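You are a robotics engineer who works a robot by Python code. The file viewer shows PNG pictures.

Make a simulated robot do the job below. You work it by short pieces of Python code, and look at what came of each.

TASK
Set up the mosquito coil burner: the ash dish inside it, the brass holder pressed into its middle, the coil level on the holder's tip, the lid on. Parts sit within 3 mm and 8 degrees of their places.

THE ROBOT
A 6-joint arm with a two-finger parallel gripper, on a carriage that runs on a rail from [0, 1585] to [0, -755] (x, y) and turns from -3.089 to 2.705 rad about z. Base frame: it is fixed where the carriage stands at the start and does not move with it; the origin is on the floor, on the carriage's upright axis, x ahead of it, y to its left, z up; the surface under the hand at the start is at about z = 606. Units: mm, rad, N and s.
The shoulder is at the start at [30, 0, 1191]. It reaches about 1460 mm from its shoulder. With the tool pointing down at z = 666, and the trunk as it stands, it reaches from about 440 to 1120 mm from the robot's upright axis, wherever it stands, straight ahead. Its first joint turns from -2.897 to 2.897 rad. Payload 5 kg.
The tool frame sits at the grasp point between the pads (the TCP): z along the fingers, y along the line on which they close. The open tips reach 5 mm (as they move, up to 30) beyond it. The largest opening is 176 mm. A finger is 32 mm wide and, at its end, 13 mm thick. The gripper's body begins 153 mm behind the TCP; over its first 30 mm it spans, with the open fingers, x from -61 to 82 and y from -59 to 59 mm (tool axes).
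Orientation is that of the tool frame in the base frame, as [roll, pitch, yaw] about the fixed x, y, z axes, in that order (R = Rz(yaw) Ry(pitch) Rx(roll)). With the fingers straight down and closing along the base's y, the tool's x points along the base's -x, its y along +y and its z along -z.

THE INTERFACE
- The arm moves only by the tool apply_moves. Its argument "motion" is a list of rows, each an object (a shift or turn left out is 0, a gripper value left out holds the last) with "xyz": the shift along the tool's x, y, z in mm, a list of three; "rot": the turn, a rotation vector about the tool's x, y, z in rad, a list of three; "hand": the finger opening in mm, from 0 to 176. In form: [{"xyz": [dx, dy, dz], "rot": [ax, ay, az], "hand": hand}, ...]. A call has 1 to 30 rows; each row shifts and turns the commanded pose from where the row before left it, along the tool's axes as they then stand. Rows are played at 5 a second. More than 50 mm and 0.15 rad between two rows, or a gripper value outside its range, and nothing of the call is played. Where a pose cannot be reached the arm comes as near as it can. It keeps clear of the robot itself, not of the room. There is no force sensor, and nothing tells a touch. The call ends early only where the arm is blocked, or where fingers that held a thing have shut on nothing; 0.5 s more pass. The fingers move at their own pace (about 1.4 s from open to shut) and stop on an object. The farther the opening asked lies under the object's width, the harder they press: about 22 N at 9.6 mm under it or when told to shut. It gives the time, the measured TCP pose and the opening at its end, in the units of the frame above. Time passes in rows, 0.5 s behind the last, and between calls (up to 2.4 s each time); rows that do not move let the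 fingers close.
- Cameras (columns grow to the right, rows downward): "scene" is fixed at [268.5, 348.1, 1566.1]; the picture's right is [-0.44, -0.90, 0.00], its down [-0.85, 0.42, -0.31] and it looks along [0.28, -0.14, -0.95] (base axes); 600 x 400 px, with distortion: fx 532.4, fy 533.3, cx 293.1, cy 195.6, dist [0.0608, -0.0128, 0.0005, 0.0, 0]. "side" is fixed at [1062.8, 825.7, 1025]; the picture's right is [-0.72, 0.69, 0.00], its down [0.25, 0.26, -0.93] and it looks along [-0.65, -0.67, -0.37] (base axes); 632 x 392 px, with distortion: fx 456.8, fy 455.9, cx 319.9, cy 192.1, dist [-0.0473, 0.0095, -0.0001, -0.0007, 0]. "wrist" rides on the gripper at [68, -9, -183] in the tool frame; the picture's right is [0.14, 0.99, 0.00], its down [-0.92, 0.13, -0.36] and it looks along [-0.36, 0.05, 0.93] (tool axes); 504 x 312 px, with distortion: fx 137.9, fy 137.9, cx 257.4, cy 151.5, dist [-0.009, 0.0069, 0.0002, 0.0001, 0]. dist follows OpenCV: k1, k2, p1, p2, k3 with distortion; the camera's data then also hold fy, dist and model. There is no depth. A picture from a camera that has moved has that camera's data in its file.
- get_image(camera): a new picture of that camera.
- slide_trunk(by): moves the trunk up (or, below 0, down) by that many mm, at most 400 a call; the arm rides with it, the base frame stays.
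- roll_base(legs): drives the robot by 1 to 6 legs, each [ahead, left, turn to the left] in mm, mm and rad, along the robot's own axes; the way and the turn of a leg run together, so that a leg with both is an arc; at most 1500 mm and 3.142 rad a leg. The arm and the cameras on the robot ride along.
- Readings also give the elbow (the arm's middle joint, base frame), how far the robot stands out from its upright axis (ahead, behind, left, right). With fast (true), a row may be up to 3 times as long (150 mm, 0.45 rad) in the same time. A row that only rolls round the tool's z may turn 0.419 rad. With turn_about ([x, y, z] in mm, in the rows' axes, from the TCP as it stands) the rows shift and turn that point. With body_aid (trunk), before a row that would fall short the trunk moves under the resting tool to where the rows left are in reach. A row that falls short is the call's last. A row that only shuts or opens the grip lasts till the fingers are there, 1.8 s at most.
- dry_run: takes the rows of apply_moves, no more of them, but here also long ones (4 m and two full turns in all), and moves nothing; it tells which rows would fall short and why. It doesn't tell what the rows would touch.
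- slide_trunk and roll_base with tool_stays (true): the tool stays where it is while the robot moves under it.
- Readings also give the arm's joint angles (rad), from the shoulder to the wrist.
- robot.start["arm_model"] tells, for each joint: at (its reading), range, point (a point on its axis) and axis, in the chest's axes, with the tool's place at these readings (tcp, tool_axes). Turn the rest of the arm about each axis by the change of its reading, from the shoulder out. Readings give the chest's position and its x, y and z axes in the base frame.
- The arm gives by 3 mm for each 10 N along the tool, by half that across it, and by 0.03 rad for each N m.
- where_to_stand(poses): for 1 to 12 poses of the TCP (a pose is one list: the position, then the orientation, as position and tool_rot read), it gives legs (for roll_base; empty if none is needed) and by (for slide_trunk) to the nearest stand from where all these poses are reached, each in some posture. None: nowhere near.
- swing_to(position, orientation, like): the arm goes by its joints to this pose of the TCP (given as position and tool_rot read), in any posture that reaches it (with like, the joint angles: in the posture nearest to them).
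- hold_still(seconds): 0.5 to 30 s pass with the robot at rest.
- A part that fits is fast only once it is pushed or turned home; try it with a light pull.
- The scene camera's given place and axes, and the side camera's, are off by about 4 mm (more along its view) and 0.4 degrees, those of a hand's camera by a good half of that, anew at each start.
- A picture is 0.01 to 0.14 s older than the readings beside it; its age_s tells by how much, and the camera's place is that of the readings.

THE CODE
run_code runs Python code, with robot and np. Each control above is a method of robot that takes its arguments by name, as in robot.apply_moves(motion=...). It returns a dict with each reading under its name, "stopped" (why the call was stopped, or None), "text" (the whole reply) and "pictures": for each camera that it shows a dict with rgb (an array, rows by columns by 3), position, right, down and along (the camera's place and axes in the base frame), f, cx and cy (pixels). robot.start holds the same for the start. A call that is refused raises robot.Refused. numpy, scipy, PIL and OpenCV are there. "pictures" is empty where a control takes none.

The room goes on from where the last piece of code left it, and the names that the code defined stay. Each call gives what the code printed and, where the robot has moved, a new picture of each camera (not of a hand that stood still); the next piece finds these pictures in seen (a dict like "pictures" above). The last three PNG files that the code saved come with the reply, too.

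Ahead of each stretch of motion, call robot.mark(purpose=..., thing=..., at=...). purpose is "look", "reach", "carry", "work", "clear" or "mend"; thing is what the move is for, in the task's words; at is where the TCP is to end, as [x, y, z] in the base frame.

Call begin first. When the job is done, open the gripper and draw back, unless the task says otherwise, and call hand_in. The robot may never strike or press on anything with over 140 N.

Request:
begin()

```text
The code runs in /workdir/runs/start0.
time: 0.0
position: [705.9, 272.4, 942.8]
tool_rot: [-3.14, -0.001, 3.14]
width: 176.0
joint angles: [-0.382, 0.7, 0.0, 1.913, 0.0, 0.529, 0.382]
elbow: [451.9, 171.5, 1660.6]
trunk travel left (down, up): [-158.0, 192.0]
robot x, y, heading: [-0.9, 0.5, -0.001]
stands out: [775.0, 247.0, 1815.0, 985.0]
chest position: [-0.1, -1.6, 1190.2]
chest axes: [[1.0, 0.0, 0.0], [0.0, 1.0, 0.0], [0.0, 0.0, 1.0]]
at 0 s; pictures: scene, wrist, side
```

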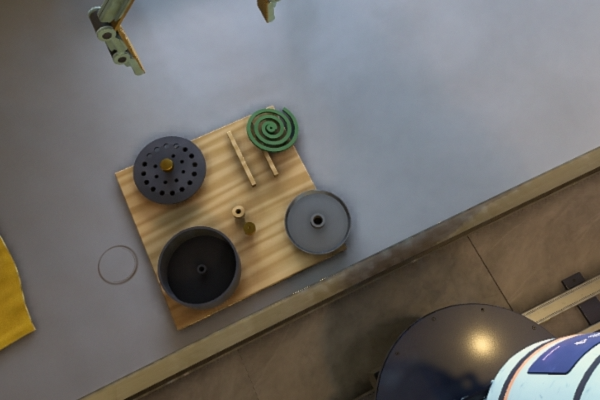

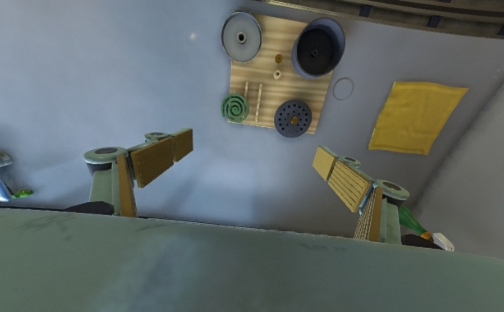

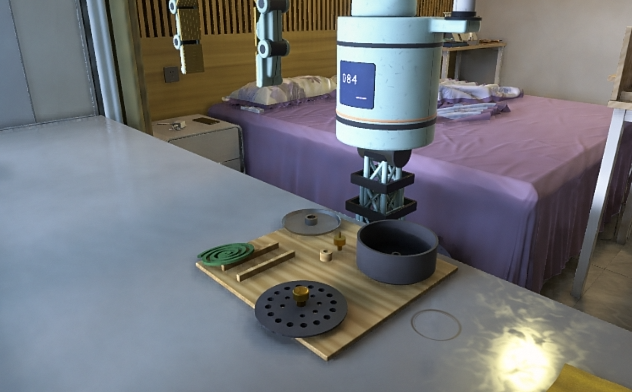

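```python
import numpy as np, cv2
from PIL import Image
print({k:(v if k not in('pictures',) else None) for k,v in robot.start.items()})
P=robot.start['pictures']
for c,p in P.items(): print(c,{k:v for k,v in p.items() if k!='rgb'})
def crop(p,box,s,name):
    im=Image.fromarray(p['rgb']).crop(box); im=im.resize((im.width*s,im.height*s),Image.LANCZOS); im.save(name)
crop(P['scene'],(100,90,370,340),4,'a.png')
crop(P['side'],(180,190,470,370),4,'b.png')
crop(P['wrist'],(210,0,360,150),6,'c.png')
```

```text
{'stopped': None, 'text': 'time: 0.0\nposition: [705.9, 272.4, 942.8]\ntool_rot: [-3.14, -0.001, 3.14]\nwidth: 176.0\njoint angles: [-0.382, 0.7, 0.0, 1.913, 0.0, 0.529, 0.382]\nelbow: [451.9, 171.5, 1660.6]\ntrunk travel left (down, up): [-158.0, 192.0]\nrobot x, y, heading: [-0.9, 0.5, -0.001]\nstands out: [775.0, 247.0, 1815.0, 985.0]\nchest position: [-0.1, -1.6, 1190.2]\nchest axes: [[1.0, 0.0, 0.0], [0.0, 1.0, 0.0], [0.0, 0.0, 1.0]]', 'time': 0.0, 'position': [705.9, 272.4, 942.8], 'tool_rot': [-3.14, -0.001, 3.14], 'width': 176.0, 'joint angles': [-0.382, 0.7, 0.0, 1.913, 0.0, 0.529, 0.382], 'elbow': [451.9, 171.5, 1660.6], 'trunk travel left (down, up)': [-158.0, 192.0], 'robot x, y, heading': [-0.9, 0.5, -0.001], 'stands out': [775.0, 247.0, 1815.0, 985.0], 'chest position': [-0.1, -1.6, 1190.2], 'chest axes': [[1.0, 0.0, 0.0], [0.0, 1.0, 0.0], [0.0, 0.0, 1.0]], 'pictures': None, 'arm_model': {'at': [-0.38293, 0.699, 0.0, 1.91358, -0.00017, 0.52883, 0.38293], 'range': [[-2.86234, 2.86234], [-1.46608, 2.05949], [0.0, 0.0], [0.03491, 2.56563], [-2.86234, 2.86234], [-2.00713, 2.00713], [-3.00197, 3.00197]], 'point': [[30.0, 0.0, -178.0], [30.0, 0.0, 0.0], [146.3, 46.8, 149.2], [449.7, 169.0, 468.3], [556.2, 211.9, 361.0], [705.9, 272.2, 84.9], [706.0, 272.2, 14.9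]], 'axis': [[0.0, 0.0, -1.0], [-0.3736, 0.9276, 0.0], [0.0, 0.0, 0.0], [-0.3736, 0.9276, 0.0], [0.4681, 0.1885, -0.8633], [-0.3737, 0.9276, 0.0], [0.0001, 0.0, -1.0]], 'slides': [False, False, False, False, False, False, False], 'tcp': [706.0, 272.2, -248.1], 'tool_axes': [[-1.0, 0.0, -0.0001], [0.0, 1.0, 0.0], [0.0001, 0.0, -1.0]]}}
scene {'position': array([ 268.5,  348.1, 1566.1]), 'right': array([-0.4391, -0.8985,  0.    ]), 'down': array([-0.8549,  0.4178, -0.3076]), 'along': array([ 0.2764, -0.1351, -0.9515]), 'f': 532.4, 'cx': 293.1, 'cy': 195.6, 'fy': 533.3, 'dist': array([ 0.0608, -0.0128,  0.0005,  0.    ,  0.    ]), 'model': 'radial', 'age_s': 0.058}
wrist {'position': array([ 638.8,  261.3, 1126.5]), 'right': array([-0.138 ,  0.9904,  0.0013]), 'down': array([0.9236, 0.1282, 0.3613]), 'along': array([ 0.3576,  0.0511, -0.9325]), 'f': 137.9, 'cx': 257.4, 'cy': 151.5, 'fy': 137.9, 'dist': array([-0.009 ,  0.0069,  0.0002,  0.0001,  0.    ]), 'model': 'radial', 'age_s': 0.031}
side {'position': array([1062.8,  825.7, 1025. ]), 'right': array([-0.7205,  0.6935,  0.    ]), 'down': array([ 0.2548,  0.2647, -0.93  ]), 'along': array([-0.645 , -0.6701, -0.3674]), 'f': 456.8, 'cx': 319.9, 'cy': 192.1, 'fy': 455.9, 'dist': array([-0.0473,  0.0095, -0.0001, -0.0007,  0.    ]), 'model': 'radial', 'age_s': 0.089}
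at 0 s; pictures: a.png, b.png, c.png
```

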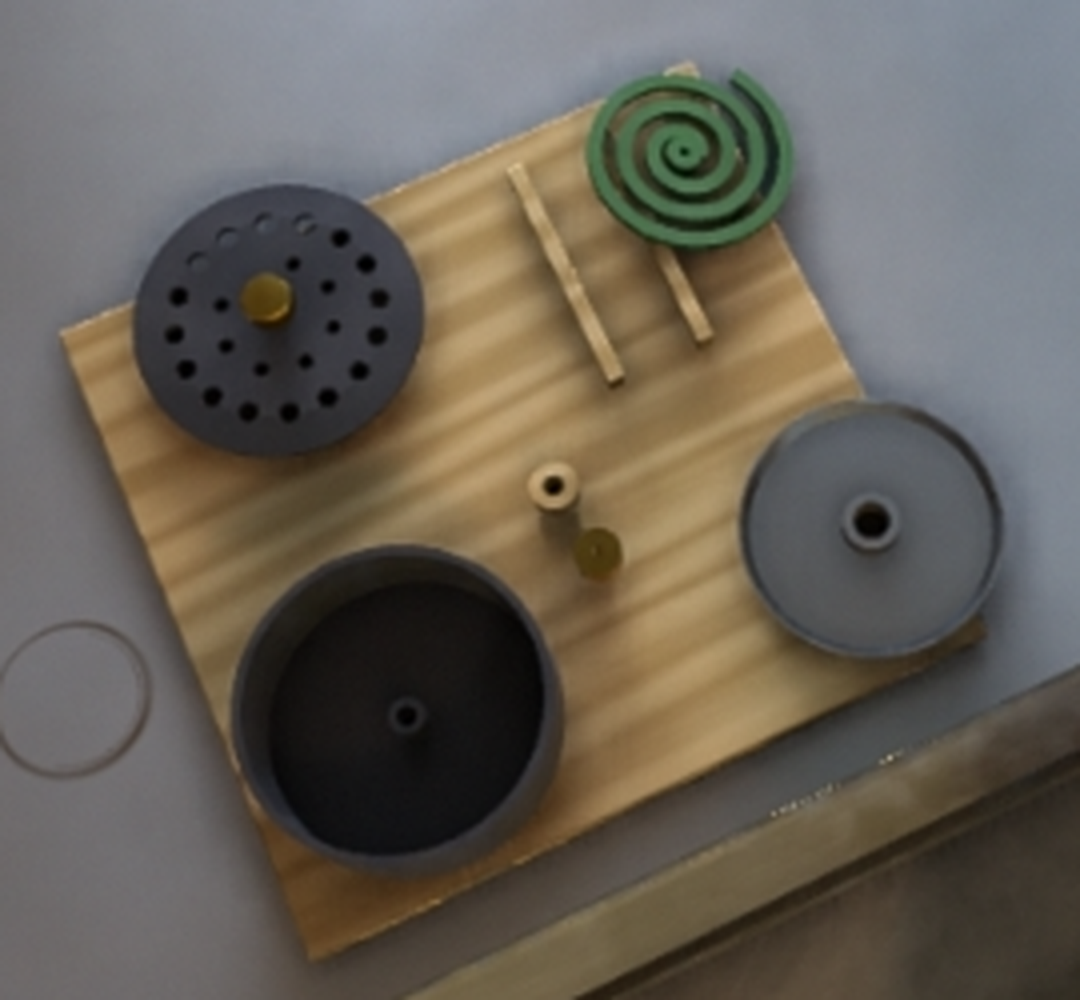

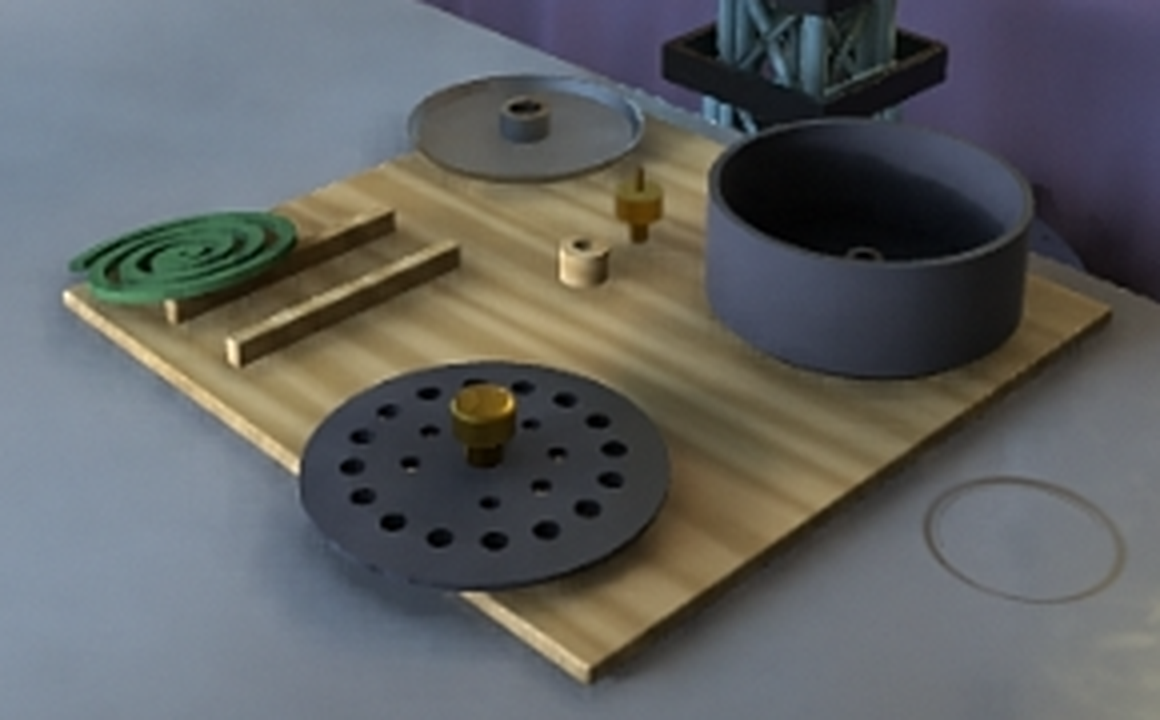

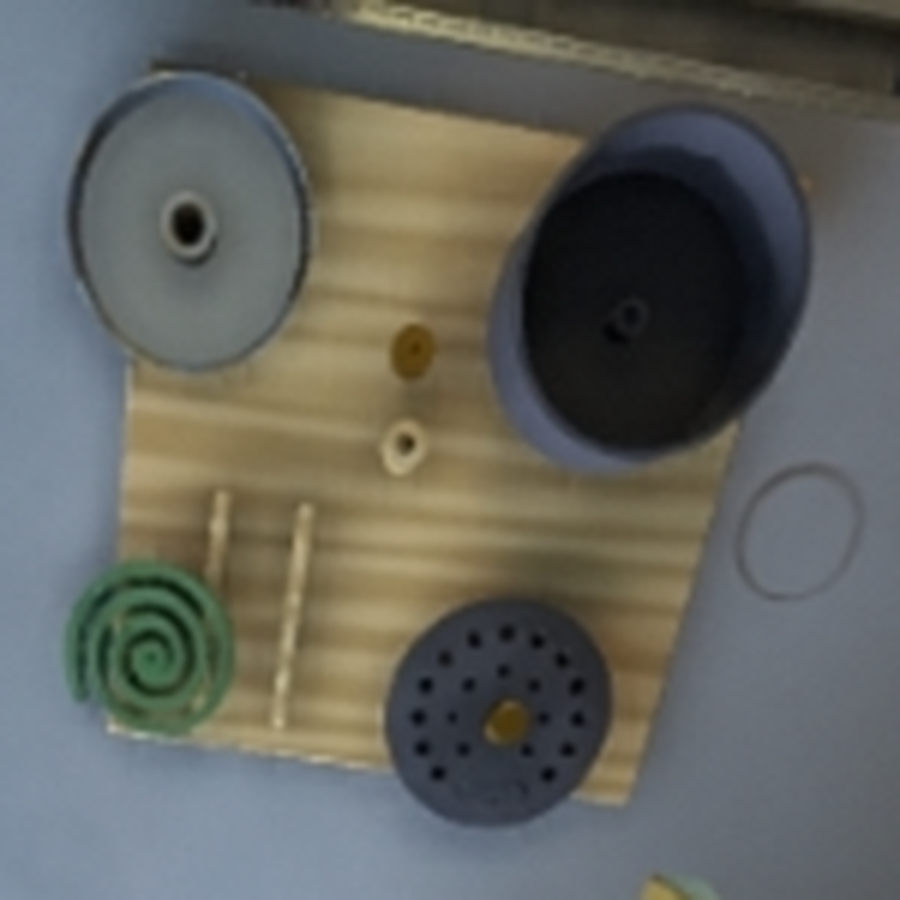

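```python
from scipy.spatial.transform import Rotation as Rot
from scipy.optimize import least_squares
from scipy.ndimage import map_coordinates
def grab(cam,n=8):
    ps=[robot.get_image(camera=cam)['pictures'][cam] for _ in range(n)]
    p=dict(ps[-1]); p['rgbf']=np.mean([q['rgb'].astype(float) for q in ps],0); p['rgb']=p['rgbf'].round().astype(np.uint8)
    return p
S0={c:grab(c) for c in('scene','side','wrist')}
for c in S0: print(c,S0[c]['position'],S0[c]['along'])
def Rm(p): 
    R=np.array([p['right'],p['down'],p['along']],float); u,s,v=np.linalg.svd(R); return u@v
def Km(p): return np.array([[p['f'],0,p['cx']],[0,p['fy'],p['cy']],[0,0,1.]])
def proj(p,X):
    X=np.atleast_2d(np.array(X,float)); Y=(X-p['position'])@Rm(p).T
    x=Y[:,0]/Y[:,2]; y=Y[:,1]/Y[:,2]; k1,k2,p1,p2,k3=p['dist']; r=x*x+y*y
    g=1+k1*r+k2*r*r+k3*r**3
    return np.c_[p['f']*(x*g+2*p1*x*y+p2*(r+2*x*x))+p['cx'], p['fy']*(y*g+p1*(r+2*y*y)+2*p2*x*y)+p['cy']]
def ray(p,uv):
    q=cv2.undistortPointsIter(np.array(uv,float).reshape(-1,1,2),Km(p),np.array(p['dist']),None,None,(3,100,1e-9)).reshape(-1,2)
    d=np.c_[q,np.ones(len(q))]@Rm(p); return d/np.linalg.norm(d,axis=1)[:,None]
def onz(p,uv,z):
    d=ray(p,uv); return p['position']+d*((z-p['position'][2])/d[:,2])[:,None]
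def tri(obs):
    A=np.zeros((3,3));b=np.zeros(3)
    for p,uv in obs:
        d=ray(p,uv)[0]; M=np.eye(3)-np.outer(d,d); A+=M;b+=M@p['position']
    X=np.linalg.solve(A,b); return X,[ (proj(p,X)[0]-uv).round(1) for p,uv in obs]
def zoom(p,box,s,name=None,gamma=1.0,pts=None,grid=0):
    a=(255*(p['rgb']/255.)**gamma).astype(np.uint8) if 'rgbf' not in p else (255*(p['rgbf']/255.)**gamma).astype(np.uint8)
    im=Image.fromarray(a).crop(box); im=np.array(im.resize((im.width*s,im.height*s),Image.BICUBIC))
    if grid:
        for u in range((box[0]//grid+1)*grid,box[2],grid):
            x=int((u-box[0]+.5)*s); cv2.line(im,(x,0),(x,8),(255,255,0),1); cv2.putText(im,str(u),(x-12,20),0,.4,(255,255,0))
        for v in range((box[1]//grid+1)*grid,box[3],grid):
            y=int((v-box[1]+.5)*s); cv2.line(im,(0,y),(8,y),(255,255,0),1); cv2.putText(im,str(v),(10,y+4),0,.4,(255,255,0))
    if pts is not None:
        for u,v in pts:
            if abs(u)<5000 and abs(v)<5000: cv2.circle(im,(int(round((u-box[0]+.5)*s-.5)),int(round((v-box[1]+.5)*s-.5))),1,(255,0,0),-1)
    if name: Image.fromarray(im).save(name)
    return im
zoom(S0['side'],(275,200,365,270),12,'a.png',.8,grid=10)
zoom(S0['side'],(190,230,300,290),10,'b.png',.8,grid=10)
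zoom(S0['side'],(350,210,445,290),11,'c.png',.55,grid=10)
```

```text
scene [ 268.5  348.1 1566.1] [ 0.2764 -0.1351 -0.9515]
side [1062.8  825.7 1025. ] [-0.645  -0.6701 -0.3674]
wrist [ 638.8  261.3 1126.5] [ 0.3576  0.0511 -0.9325]
at 0 s; pictures: a.png, b.png, c.png
```

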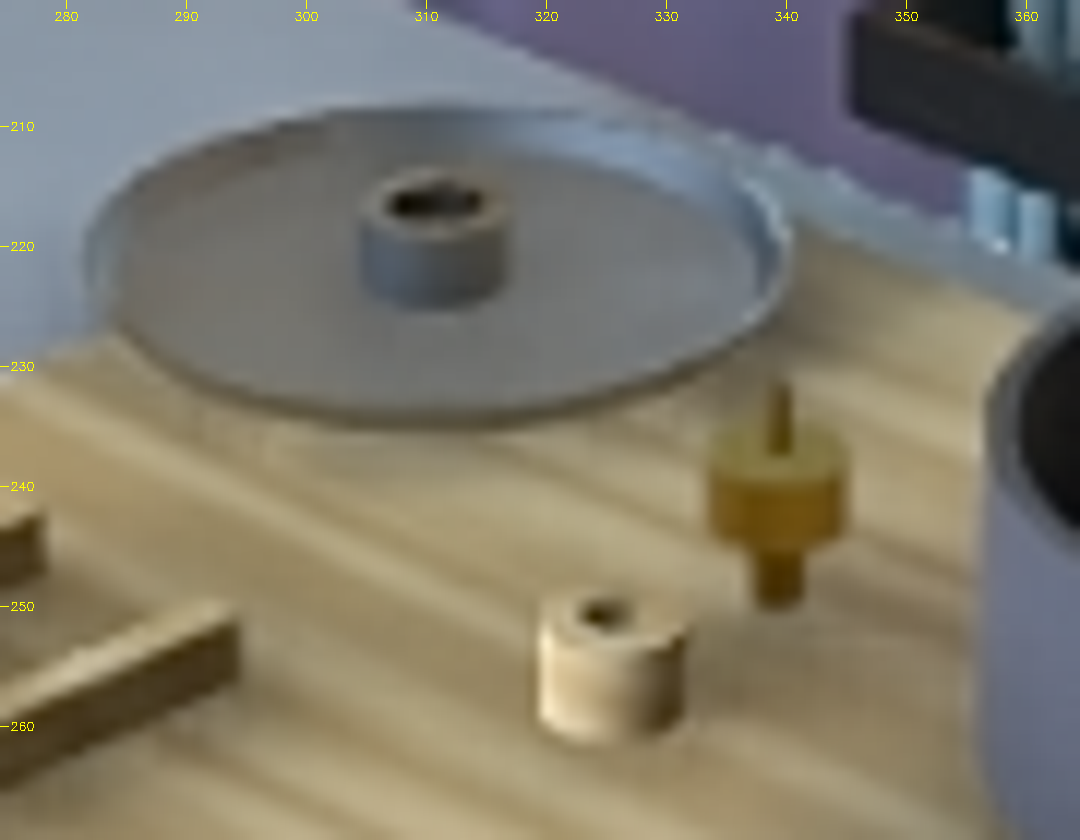

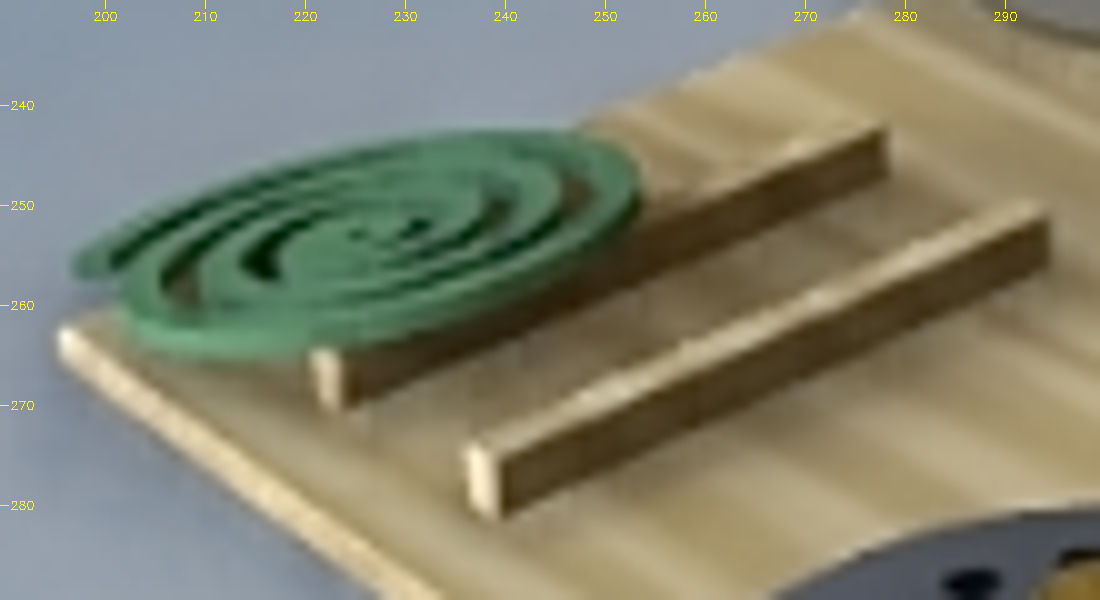

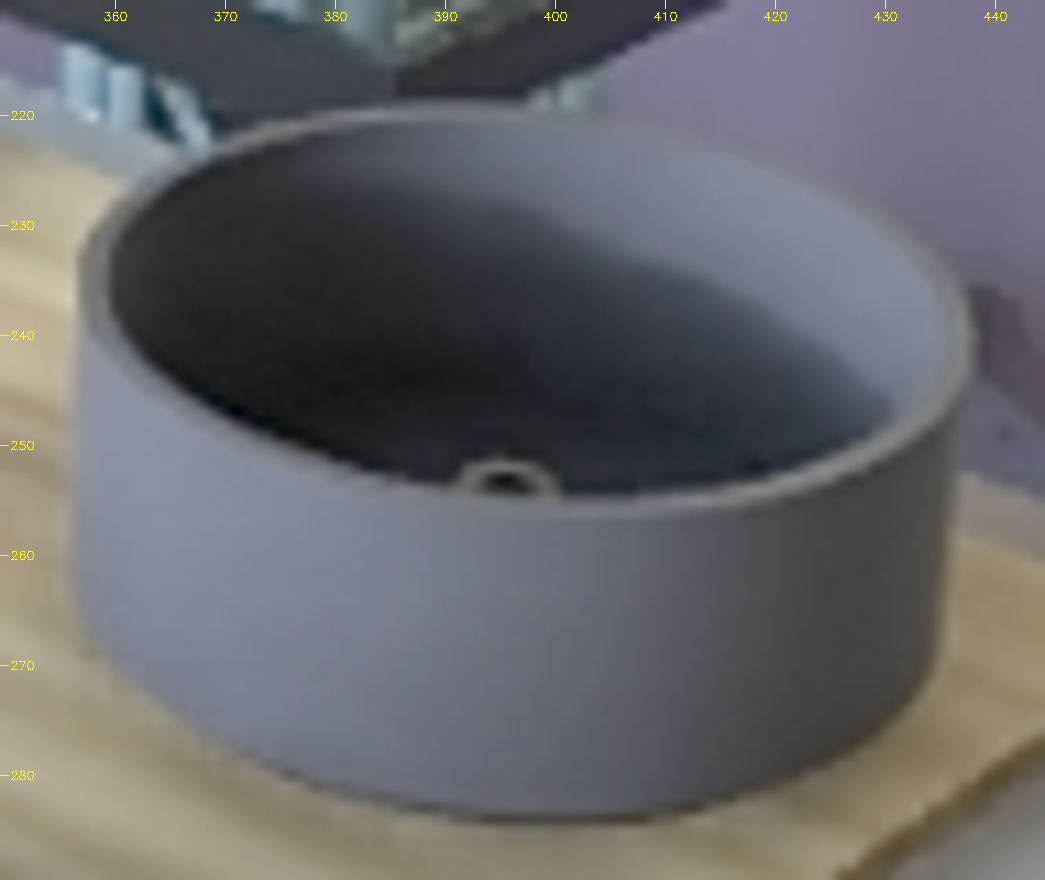

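```python
zoom(S0['scene'],(220,180,360,265),8,'a.png',.8,grid=10)
zoom(S0['scene'],(220,98,310,195),10,'b.png',.8,grid=10)
zoom(S0['scene'],(150,220,250,335),9,'c.png',.55,grid=10)
```

```text
at 0 s; pictures: a.png, b.png, c.png
```

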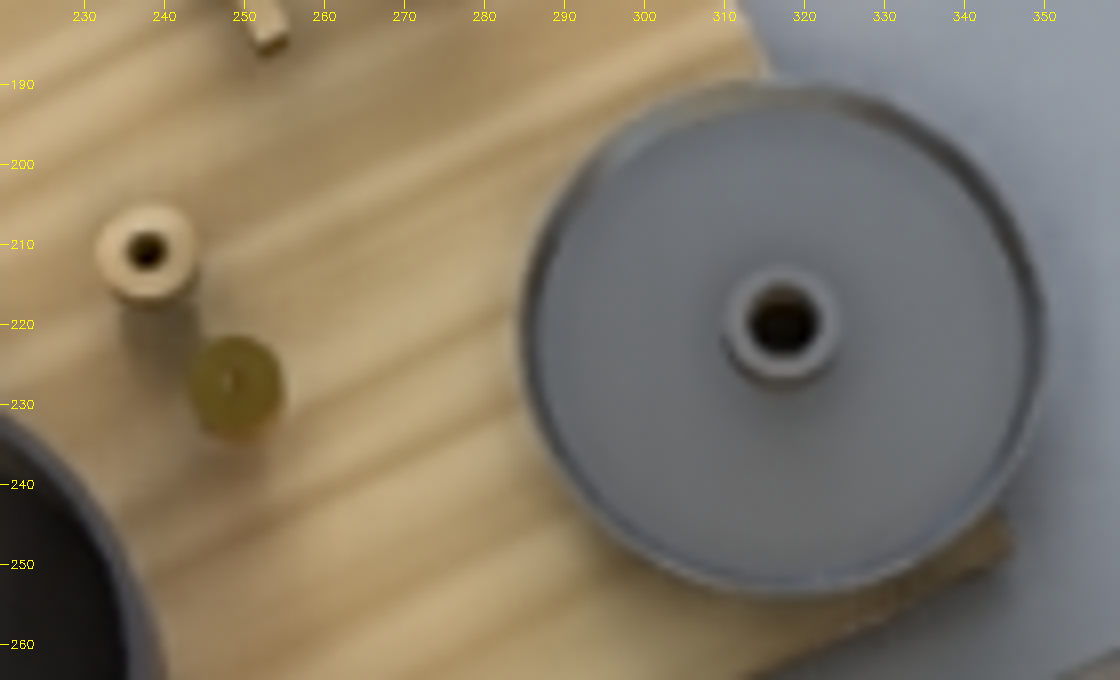

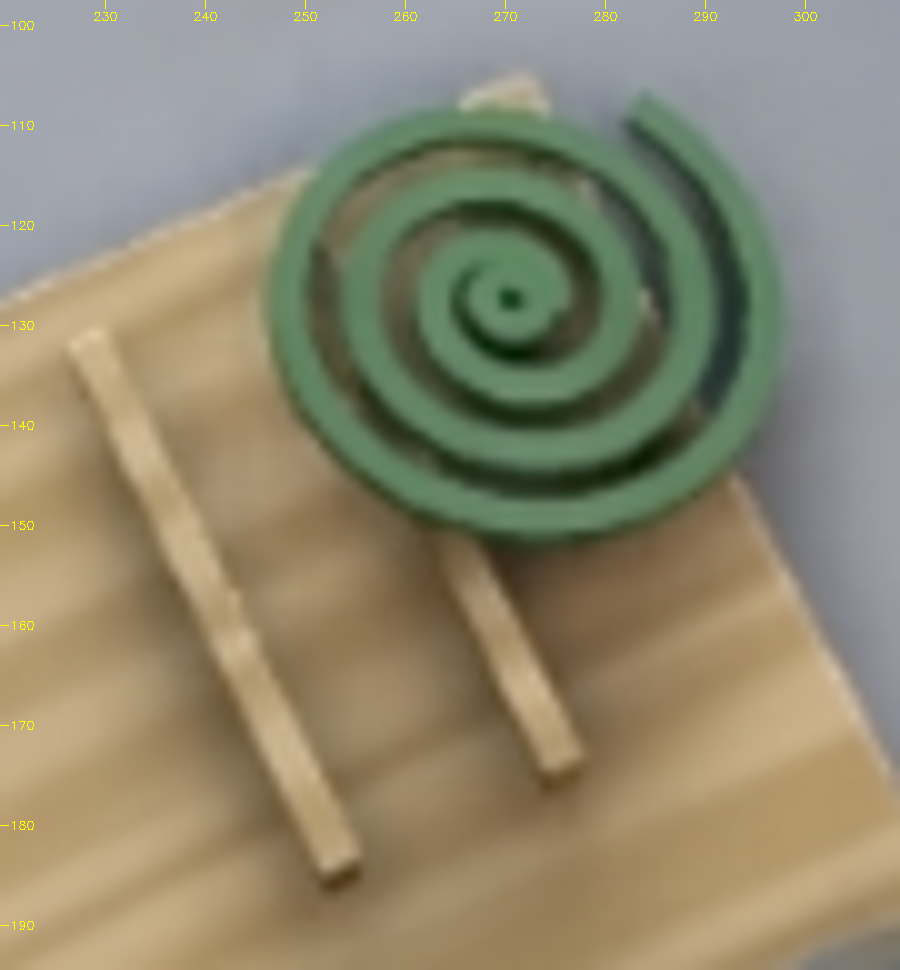

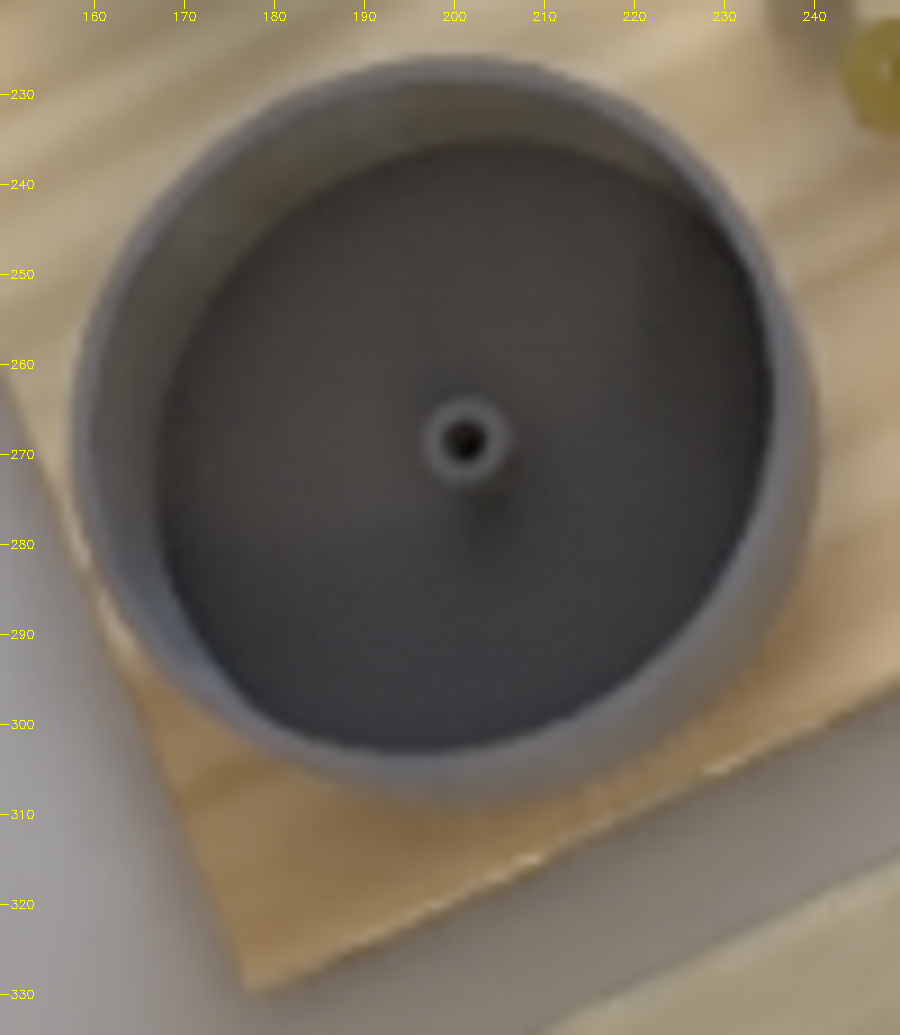

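```python
zoom(S0['scene'],(110,130,215,210),10,'a.png',.7,grid=10)
zoom(S0['side'],(250,275,355,365),10,'b.png',.7,grid=10)
zoom(S0['wrist'],(215,5,352,143),8,'c.png',.7,grid=10)
```

```text
at 0 s; pictures: a.png, b.png, c.png
```

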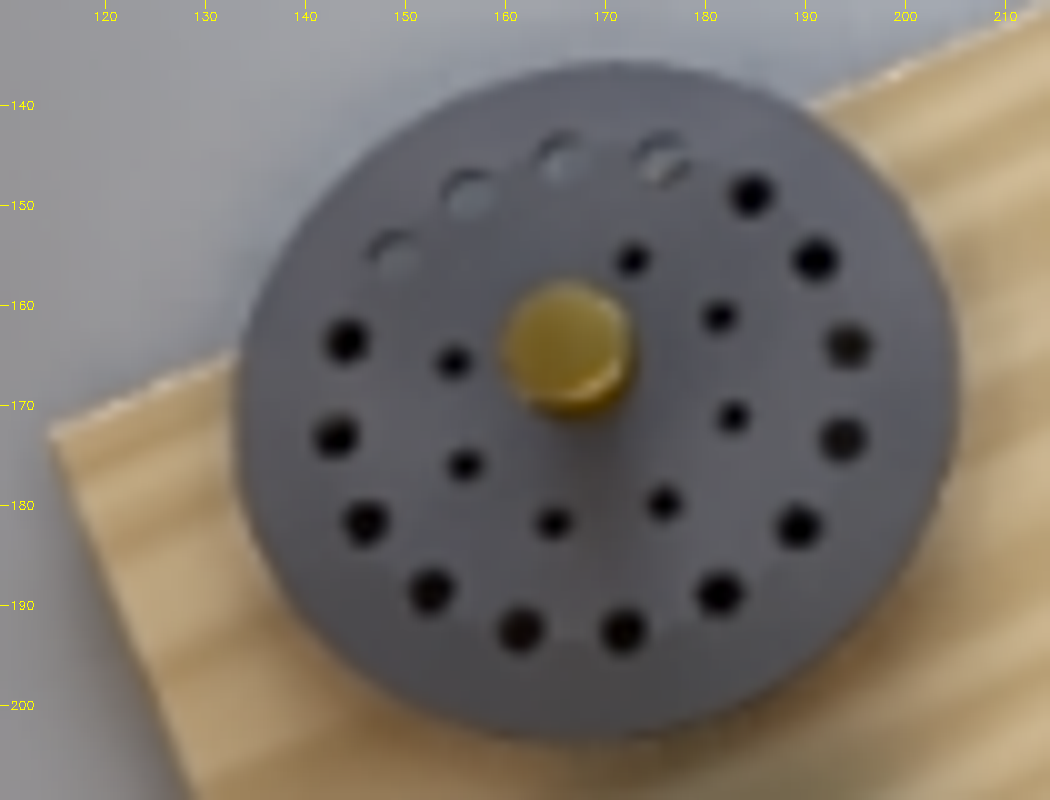

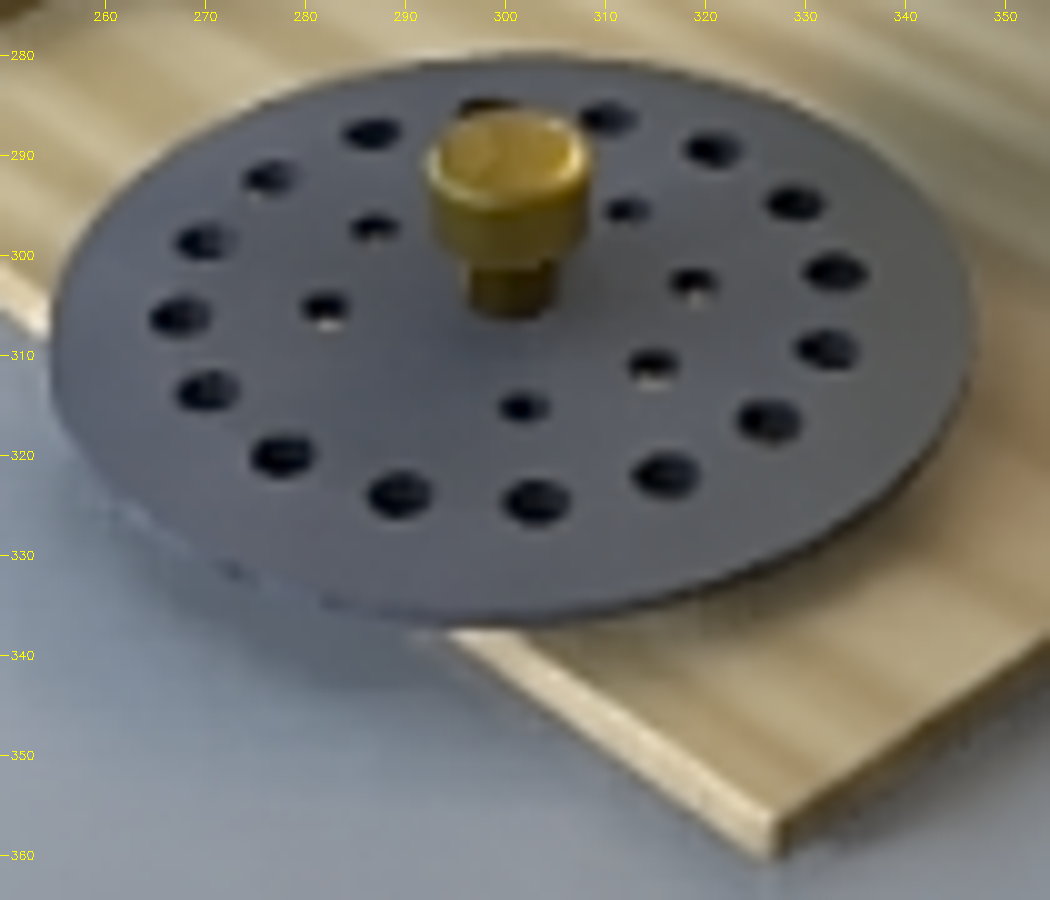

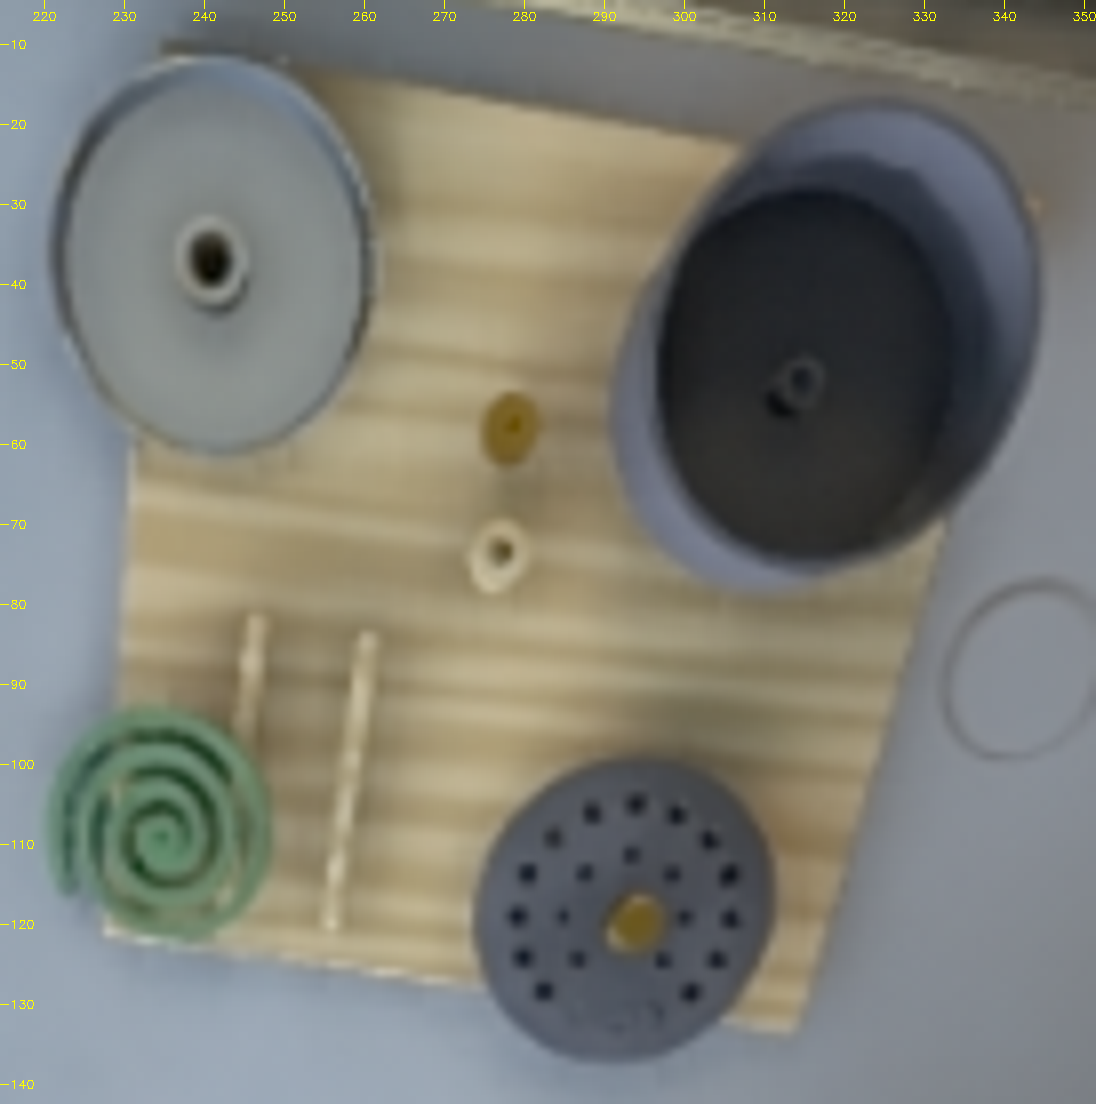

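```python
pts0={'dish':[(317.4,219.8),(310.9,216.3),(241.06,36.9)],
'sock':[(237.9,210.9),(325.5,250.7),(277.2,73.4)],
'boss':[(201.2,268.4),(395.6,253.5),(314.8,52.2)],
'coil':[(270.65,127.35),(225.7,253.0),(234.6,109.2)],
'knob':[(166.2,163.9),(300.4,290.05),(294.3,119.8)],
'c1':[(114.3,172.5),(327,356.8),(314.2,133.6)],
'c2':[(272.5,104.7),(195.5,262.8),(227.7,121.1)],
'tip':[(248.7,227.05),(339.45,231.5),(278.9,57.4)],
'r1a':[(228.2,131.0),(238.0,274.4),(255.8,120.6)],
'r1b':[(253.6,184.0),(292.8,250.0),(260.5,83.3)],
'r2b':[(275.7,173.8),(276.7,241.6),(246.5,81.3)]}
cams=['scene','side','wrist']
for k,v in pts0.items():
    X,r=tri([(S0[c],uv) for c,uv in zip(cams,v)]); print(k,X.round(1),r)
```

```text
dish [479.7 193.6 631.2] [array([ 1. , -0.8]), array([0.2, 0.1]), array([0.7, 0.1])]
sock [558.  316.3 629.4] [array([ 1.4, -0.3]), array([0.3, 0. ]), array([0.6, 0.4])]
boss [488.2 416.9 636.6] [array([ 1.6, -0.3]), array([-0.1,  0.2]), array([0.9, 0.2])]
coil [685.8 190.3 623.5] [array([ 1.1, -0.3]), array([-0.1, -0.1]), array([0.7, 0.2])]
knob [691.2 398.7 647.9] [array([1.4, 0.3]), array([ 0., -0.]), array([0.5, 0.5])]
c1 [734.2 496.  612.5] [array([0.9, 0.4]), array([-0.8,  0.1]), array([0.5, 0.2])]
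c2 [733.2 165.3 611.9] [array([0.6, 0.2]), array([ 0.1, -0.2]), array([0.2, 0.3])]
tip [517.8 311.5 650.6] [array([ 1.2, -1.4]), array([0.2, 0.6]), array([ 0.9, -0.5])]
r1a [713.6 268.4 625.7] [array([ 0.7, -0.1]), array([-0.6, -0. ]), array([ 0.5, -0. ])]
r1b [593.6 268.3 625.6] [array([ 1.5, -0.1]), array([ 0.2, -0.1]), array([0.7, 0.5])]
r2b [593.9 222.4 625.5] [array([ 1.5, -0.2]), array([ 0.1, -0.2]), array([0.8, 0.5])]
at 0 s; pictures: none, as the robot has not moved
```

```python
zoom(S0['wrist'],(60,110,460,260),3,'a.png',.7,grid=20)
zoom(S0['side'],(155,0,305,100),8,'b.png',.7,grid=10)
zoom(S0['scene'],(75,0,295,90),5,'c.png',.7,grid=10)
```

```text
at 0 s; pictures: a.png, b.png, c.png
```

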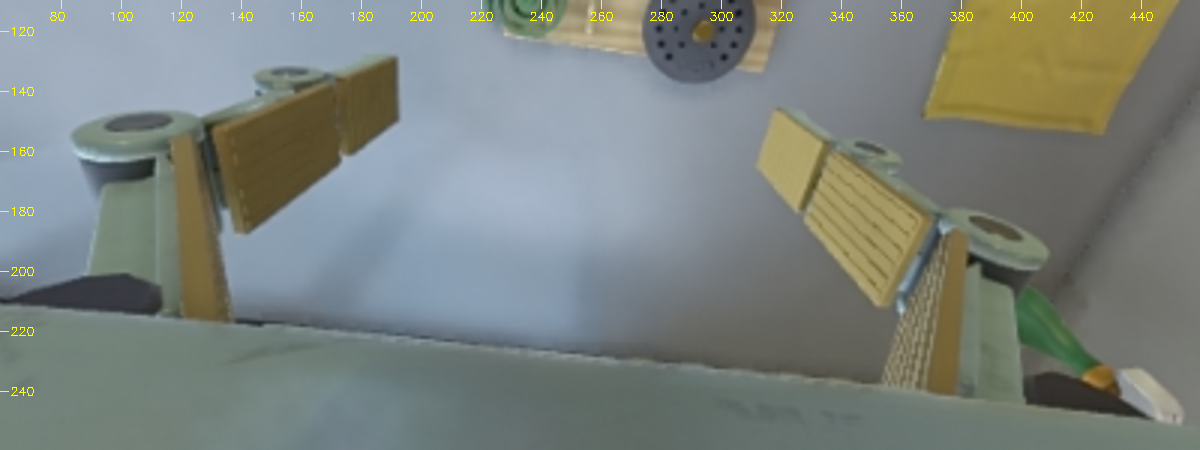

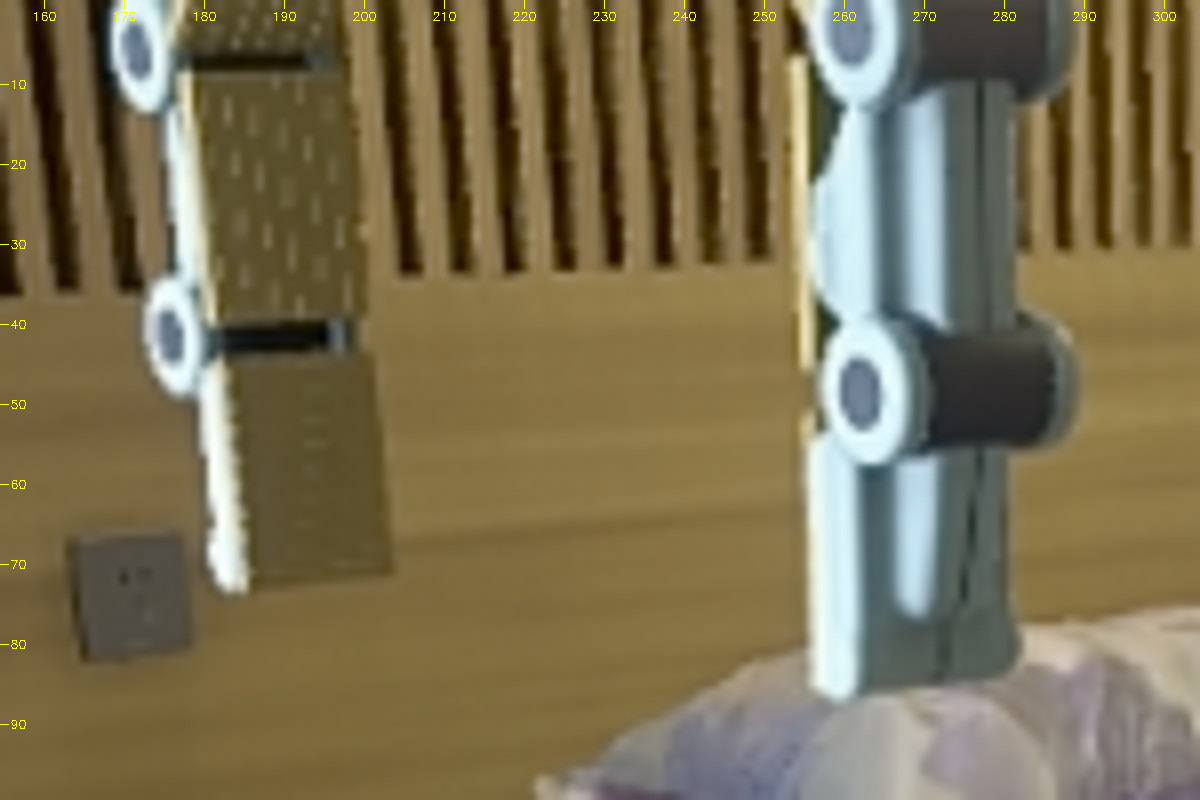

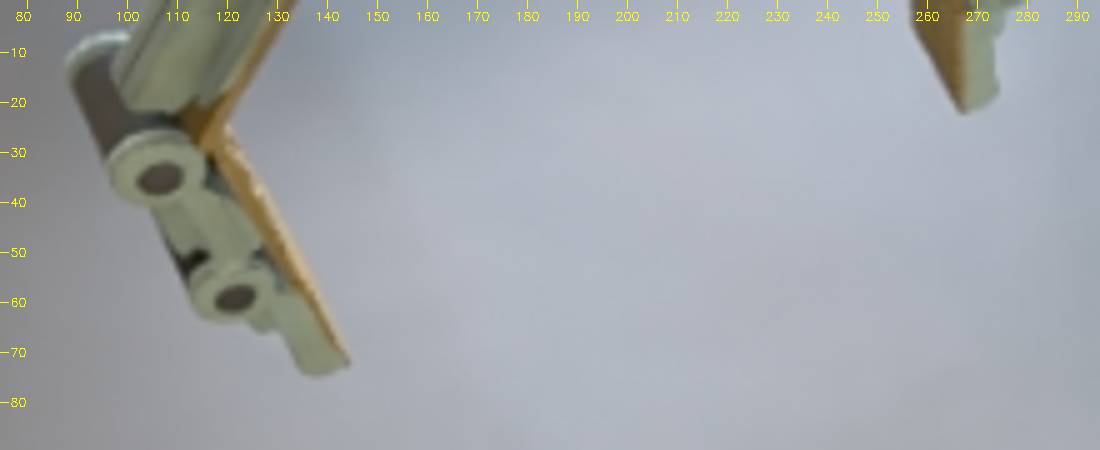

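```python
def pose(r): return np.array(r['position'],float), Rot.from_euler('xyz',r['tool_rot']).as_matrix()
T0,R0=pose(robot.start)
w=S0['wrist']
print('cam in tool',R0.T@(w['position']-T0), (Rm(w)@R0).round(4))
def tool_on_y(p,T,R,uv,y):
    d=ray(p,uv)@R; o=R.T@(p['position']-T); return o+d*((y-o[1])/d[:,1])[:,None]
def z2(box,s,xy): return np.array(box[:2])+(np.array(xy,float)+.5)/s-.5
print(tool_on_y(w,T0,R0,z2((60,110),3,[(397,57),(398,118),(350,155),(343,80),(335,83),(341,160),(246,234),(227,127)]),-88).round(1))
print(tool_on_y(w,T0,R0,z2((60,110),3,[(777,109),(757,165),(799,211),(824,145),(832,152),(806,218),(878,306),(925,217)]),88).round(1))
for nm,a,b in [('kn1',(121.7,59.3),None),]: pass
s=S0['side']
print('side far',tool_on_y(s,T0,R0,z2((155,0),8,[(247,590),(395,574),(226,357),(372,350)]),-88).round(1))
print('scene',tool_on_y(S0['scene'],T0,R0,z2((75,0),5,[(350,363)]),88).round(1),tool_on_y(S0['scene'],T0,R0,z2((75,0),5,[(960,113)]),-88).round(1))
def tool_on_x(p,T,R,uv,x):
    d=ray(p,uv)@R; o=R.T@(p['position']-T); return o+d*((x-o[0])/d[:,0])[:,None]
print('side near',tool_on_x(s,T0,R0,z2((155,0),8,[(808,690),(857,697),(808,435),(862,465)]),-16).round(1))
print('side near kn',tool_on_x(s,T0,R0,z2((155,0),8,[(860,393),(860,322),(860,463),(900,393),(850,30),(170,337),(137,45)]),-20).round(1))
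```

```text
cam in tool [  67.26590288  -11.49930208 -183.6147444 ] [[ 0.1396  0.9902 -0.0028]
 [-0.923   0.1291 -0.3624]
 [-0.3585  0.0531  0.932 ]]
[[ 19.9 -88.  -10.4]
 [ -7.5 -88.  -11.3]
 [ -7.1 -88.  -50.4]
 [ 20.8 -88.  -51. ]
 [ 21.  -88.  -55.5]
 [ -6.4 -88.  -55.9]
 [ -6.4 -88.  -97.6]
 [ 22.3 -88.  -97.1]]
[[ 14.4  88.    8.9]
 [-17.8  88.   11.1]
 [-16.   88.  -35.1]
 [ 14.7  88.  -35.3]
 [ 14.4  88.  -41.3]
 [-15.6  88.  -40.9]
 [-16.3  88.  -86.8]
 [ 16.2  88.  -87.3]]
side far [[-18.8 -88.    1.7]
 [ 12.6 -88.    1.5]
 [-18.4 -88.  -40.2]
 [ 11.8 -88.  -40. ]]
scene [[22.6 88.  -8.5]] [[ 20.7 -88.   -5.2]]
side near [[-16.   84.2   2.4]
 [-16.   96.7   2.1]
 [-16.   87.3 -36.2]
 [-16.  100.5 -32.6]]
side near kn [[ -20.   106.1  -43.4]
 [ -20.   106.8  -53.4]
 [ -20.   105.3  -33.4]
 [ -20.   115.6  -43.9]
 [ -20.   107.2  -93.1]
 [ -20.  -105.8  -43.2]
 [ -20.  -107.   -94.2]]
at 0 s; pictures: none, as the robot has not moved
```

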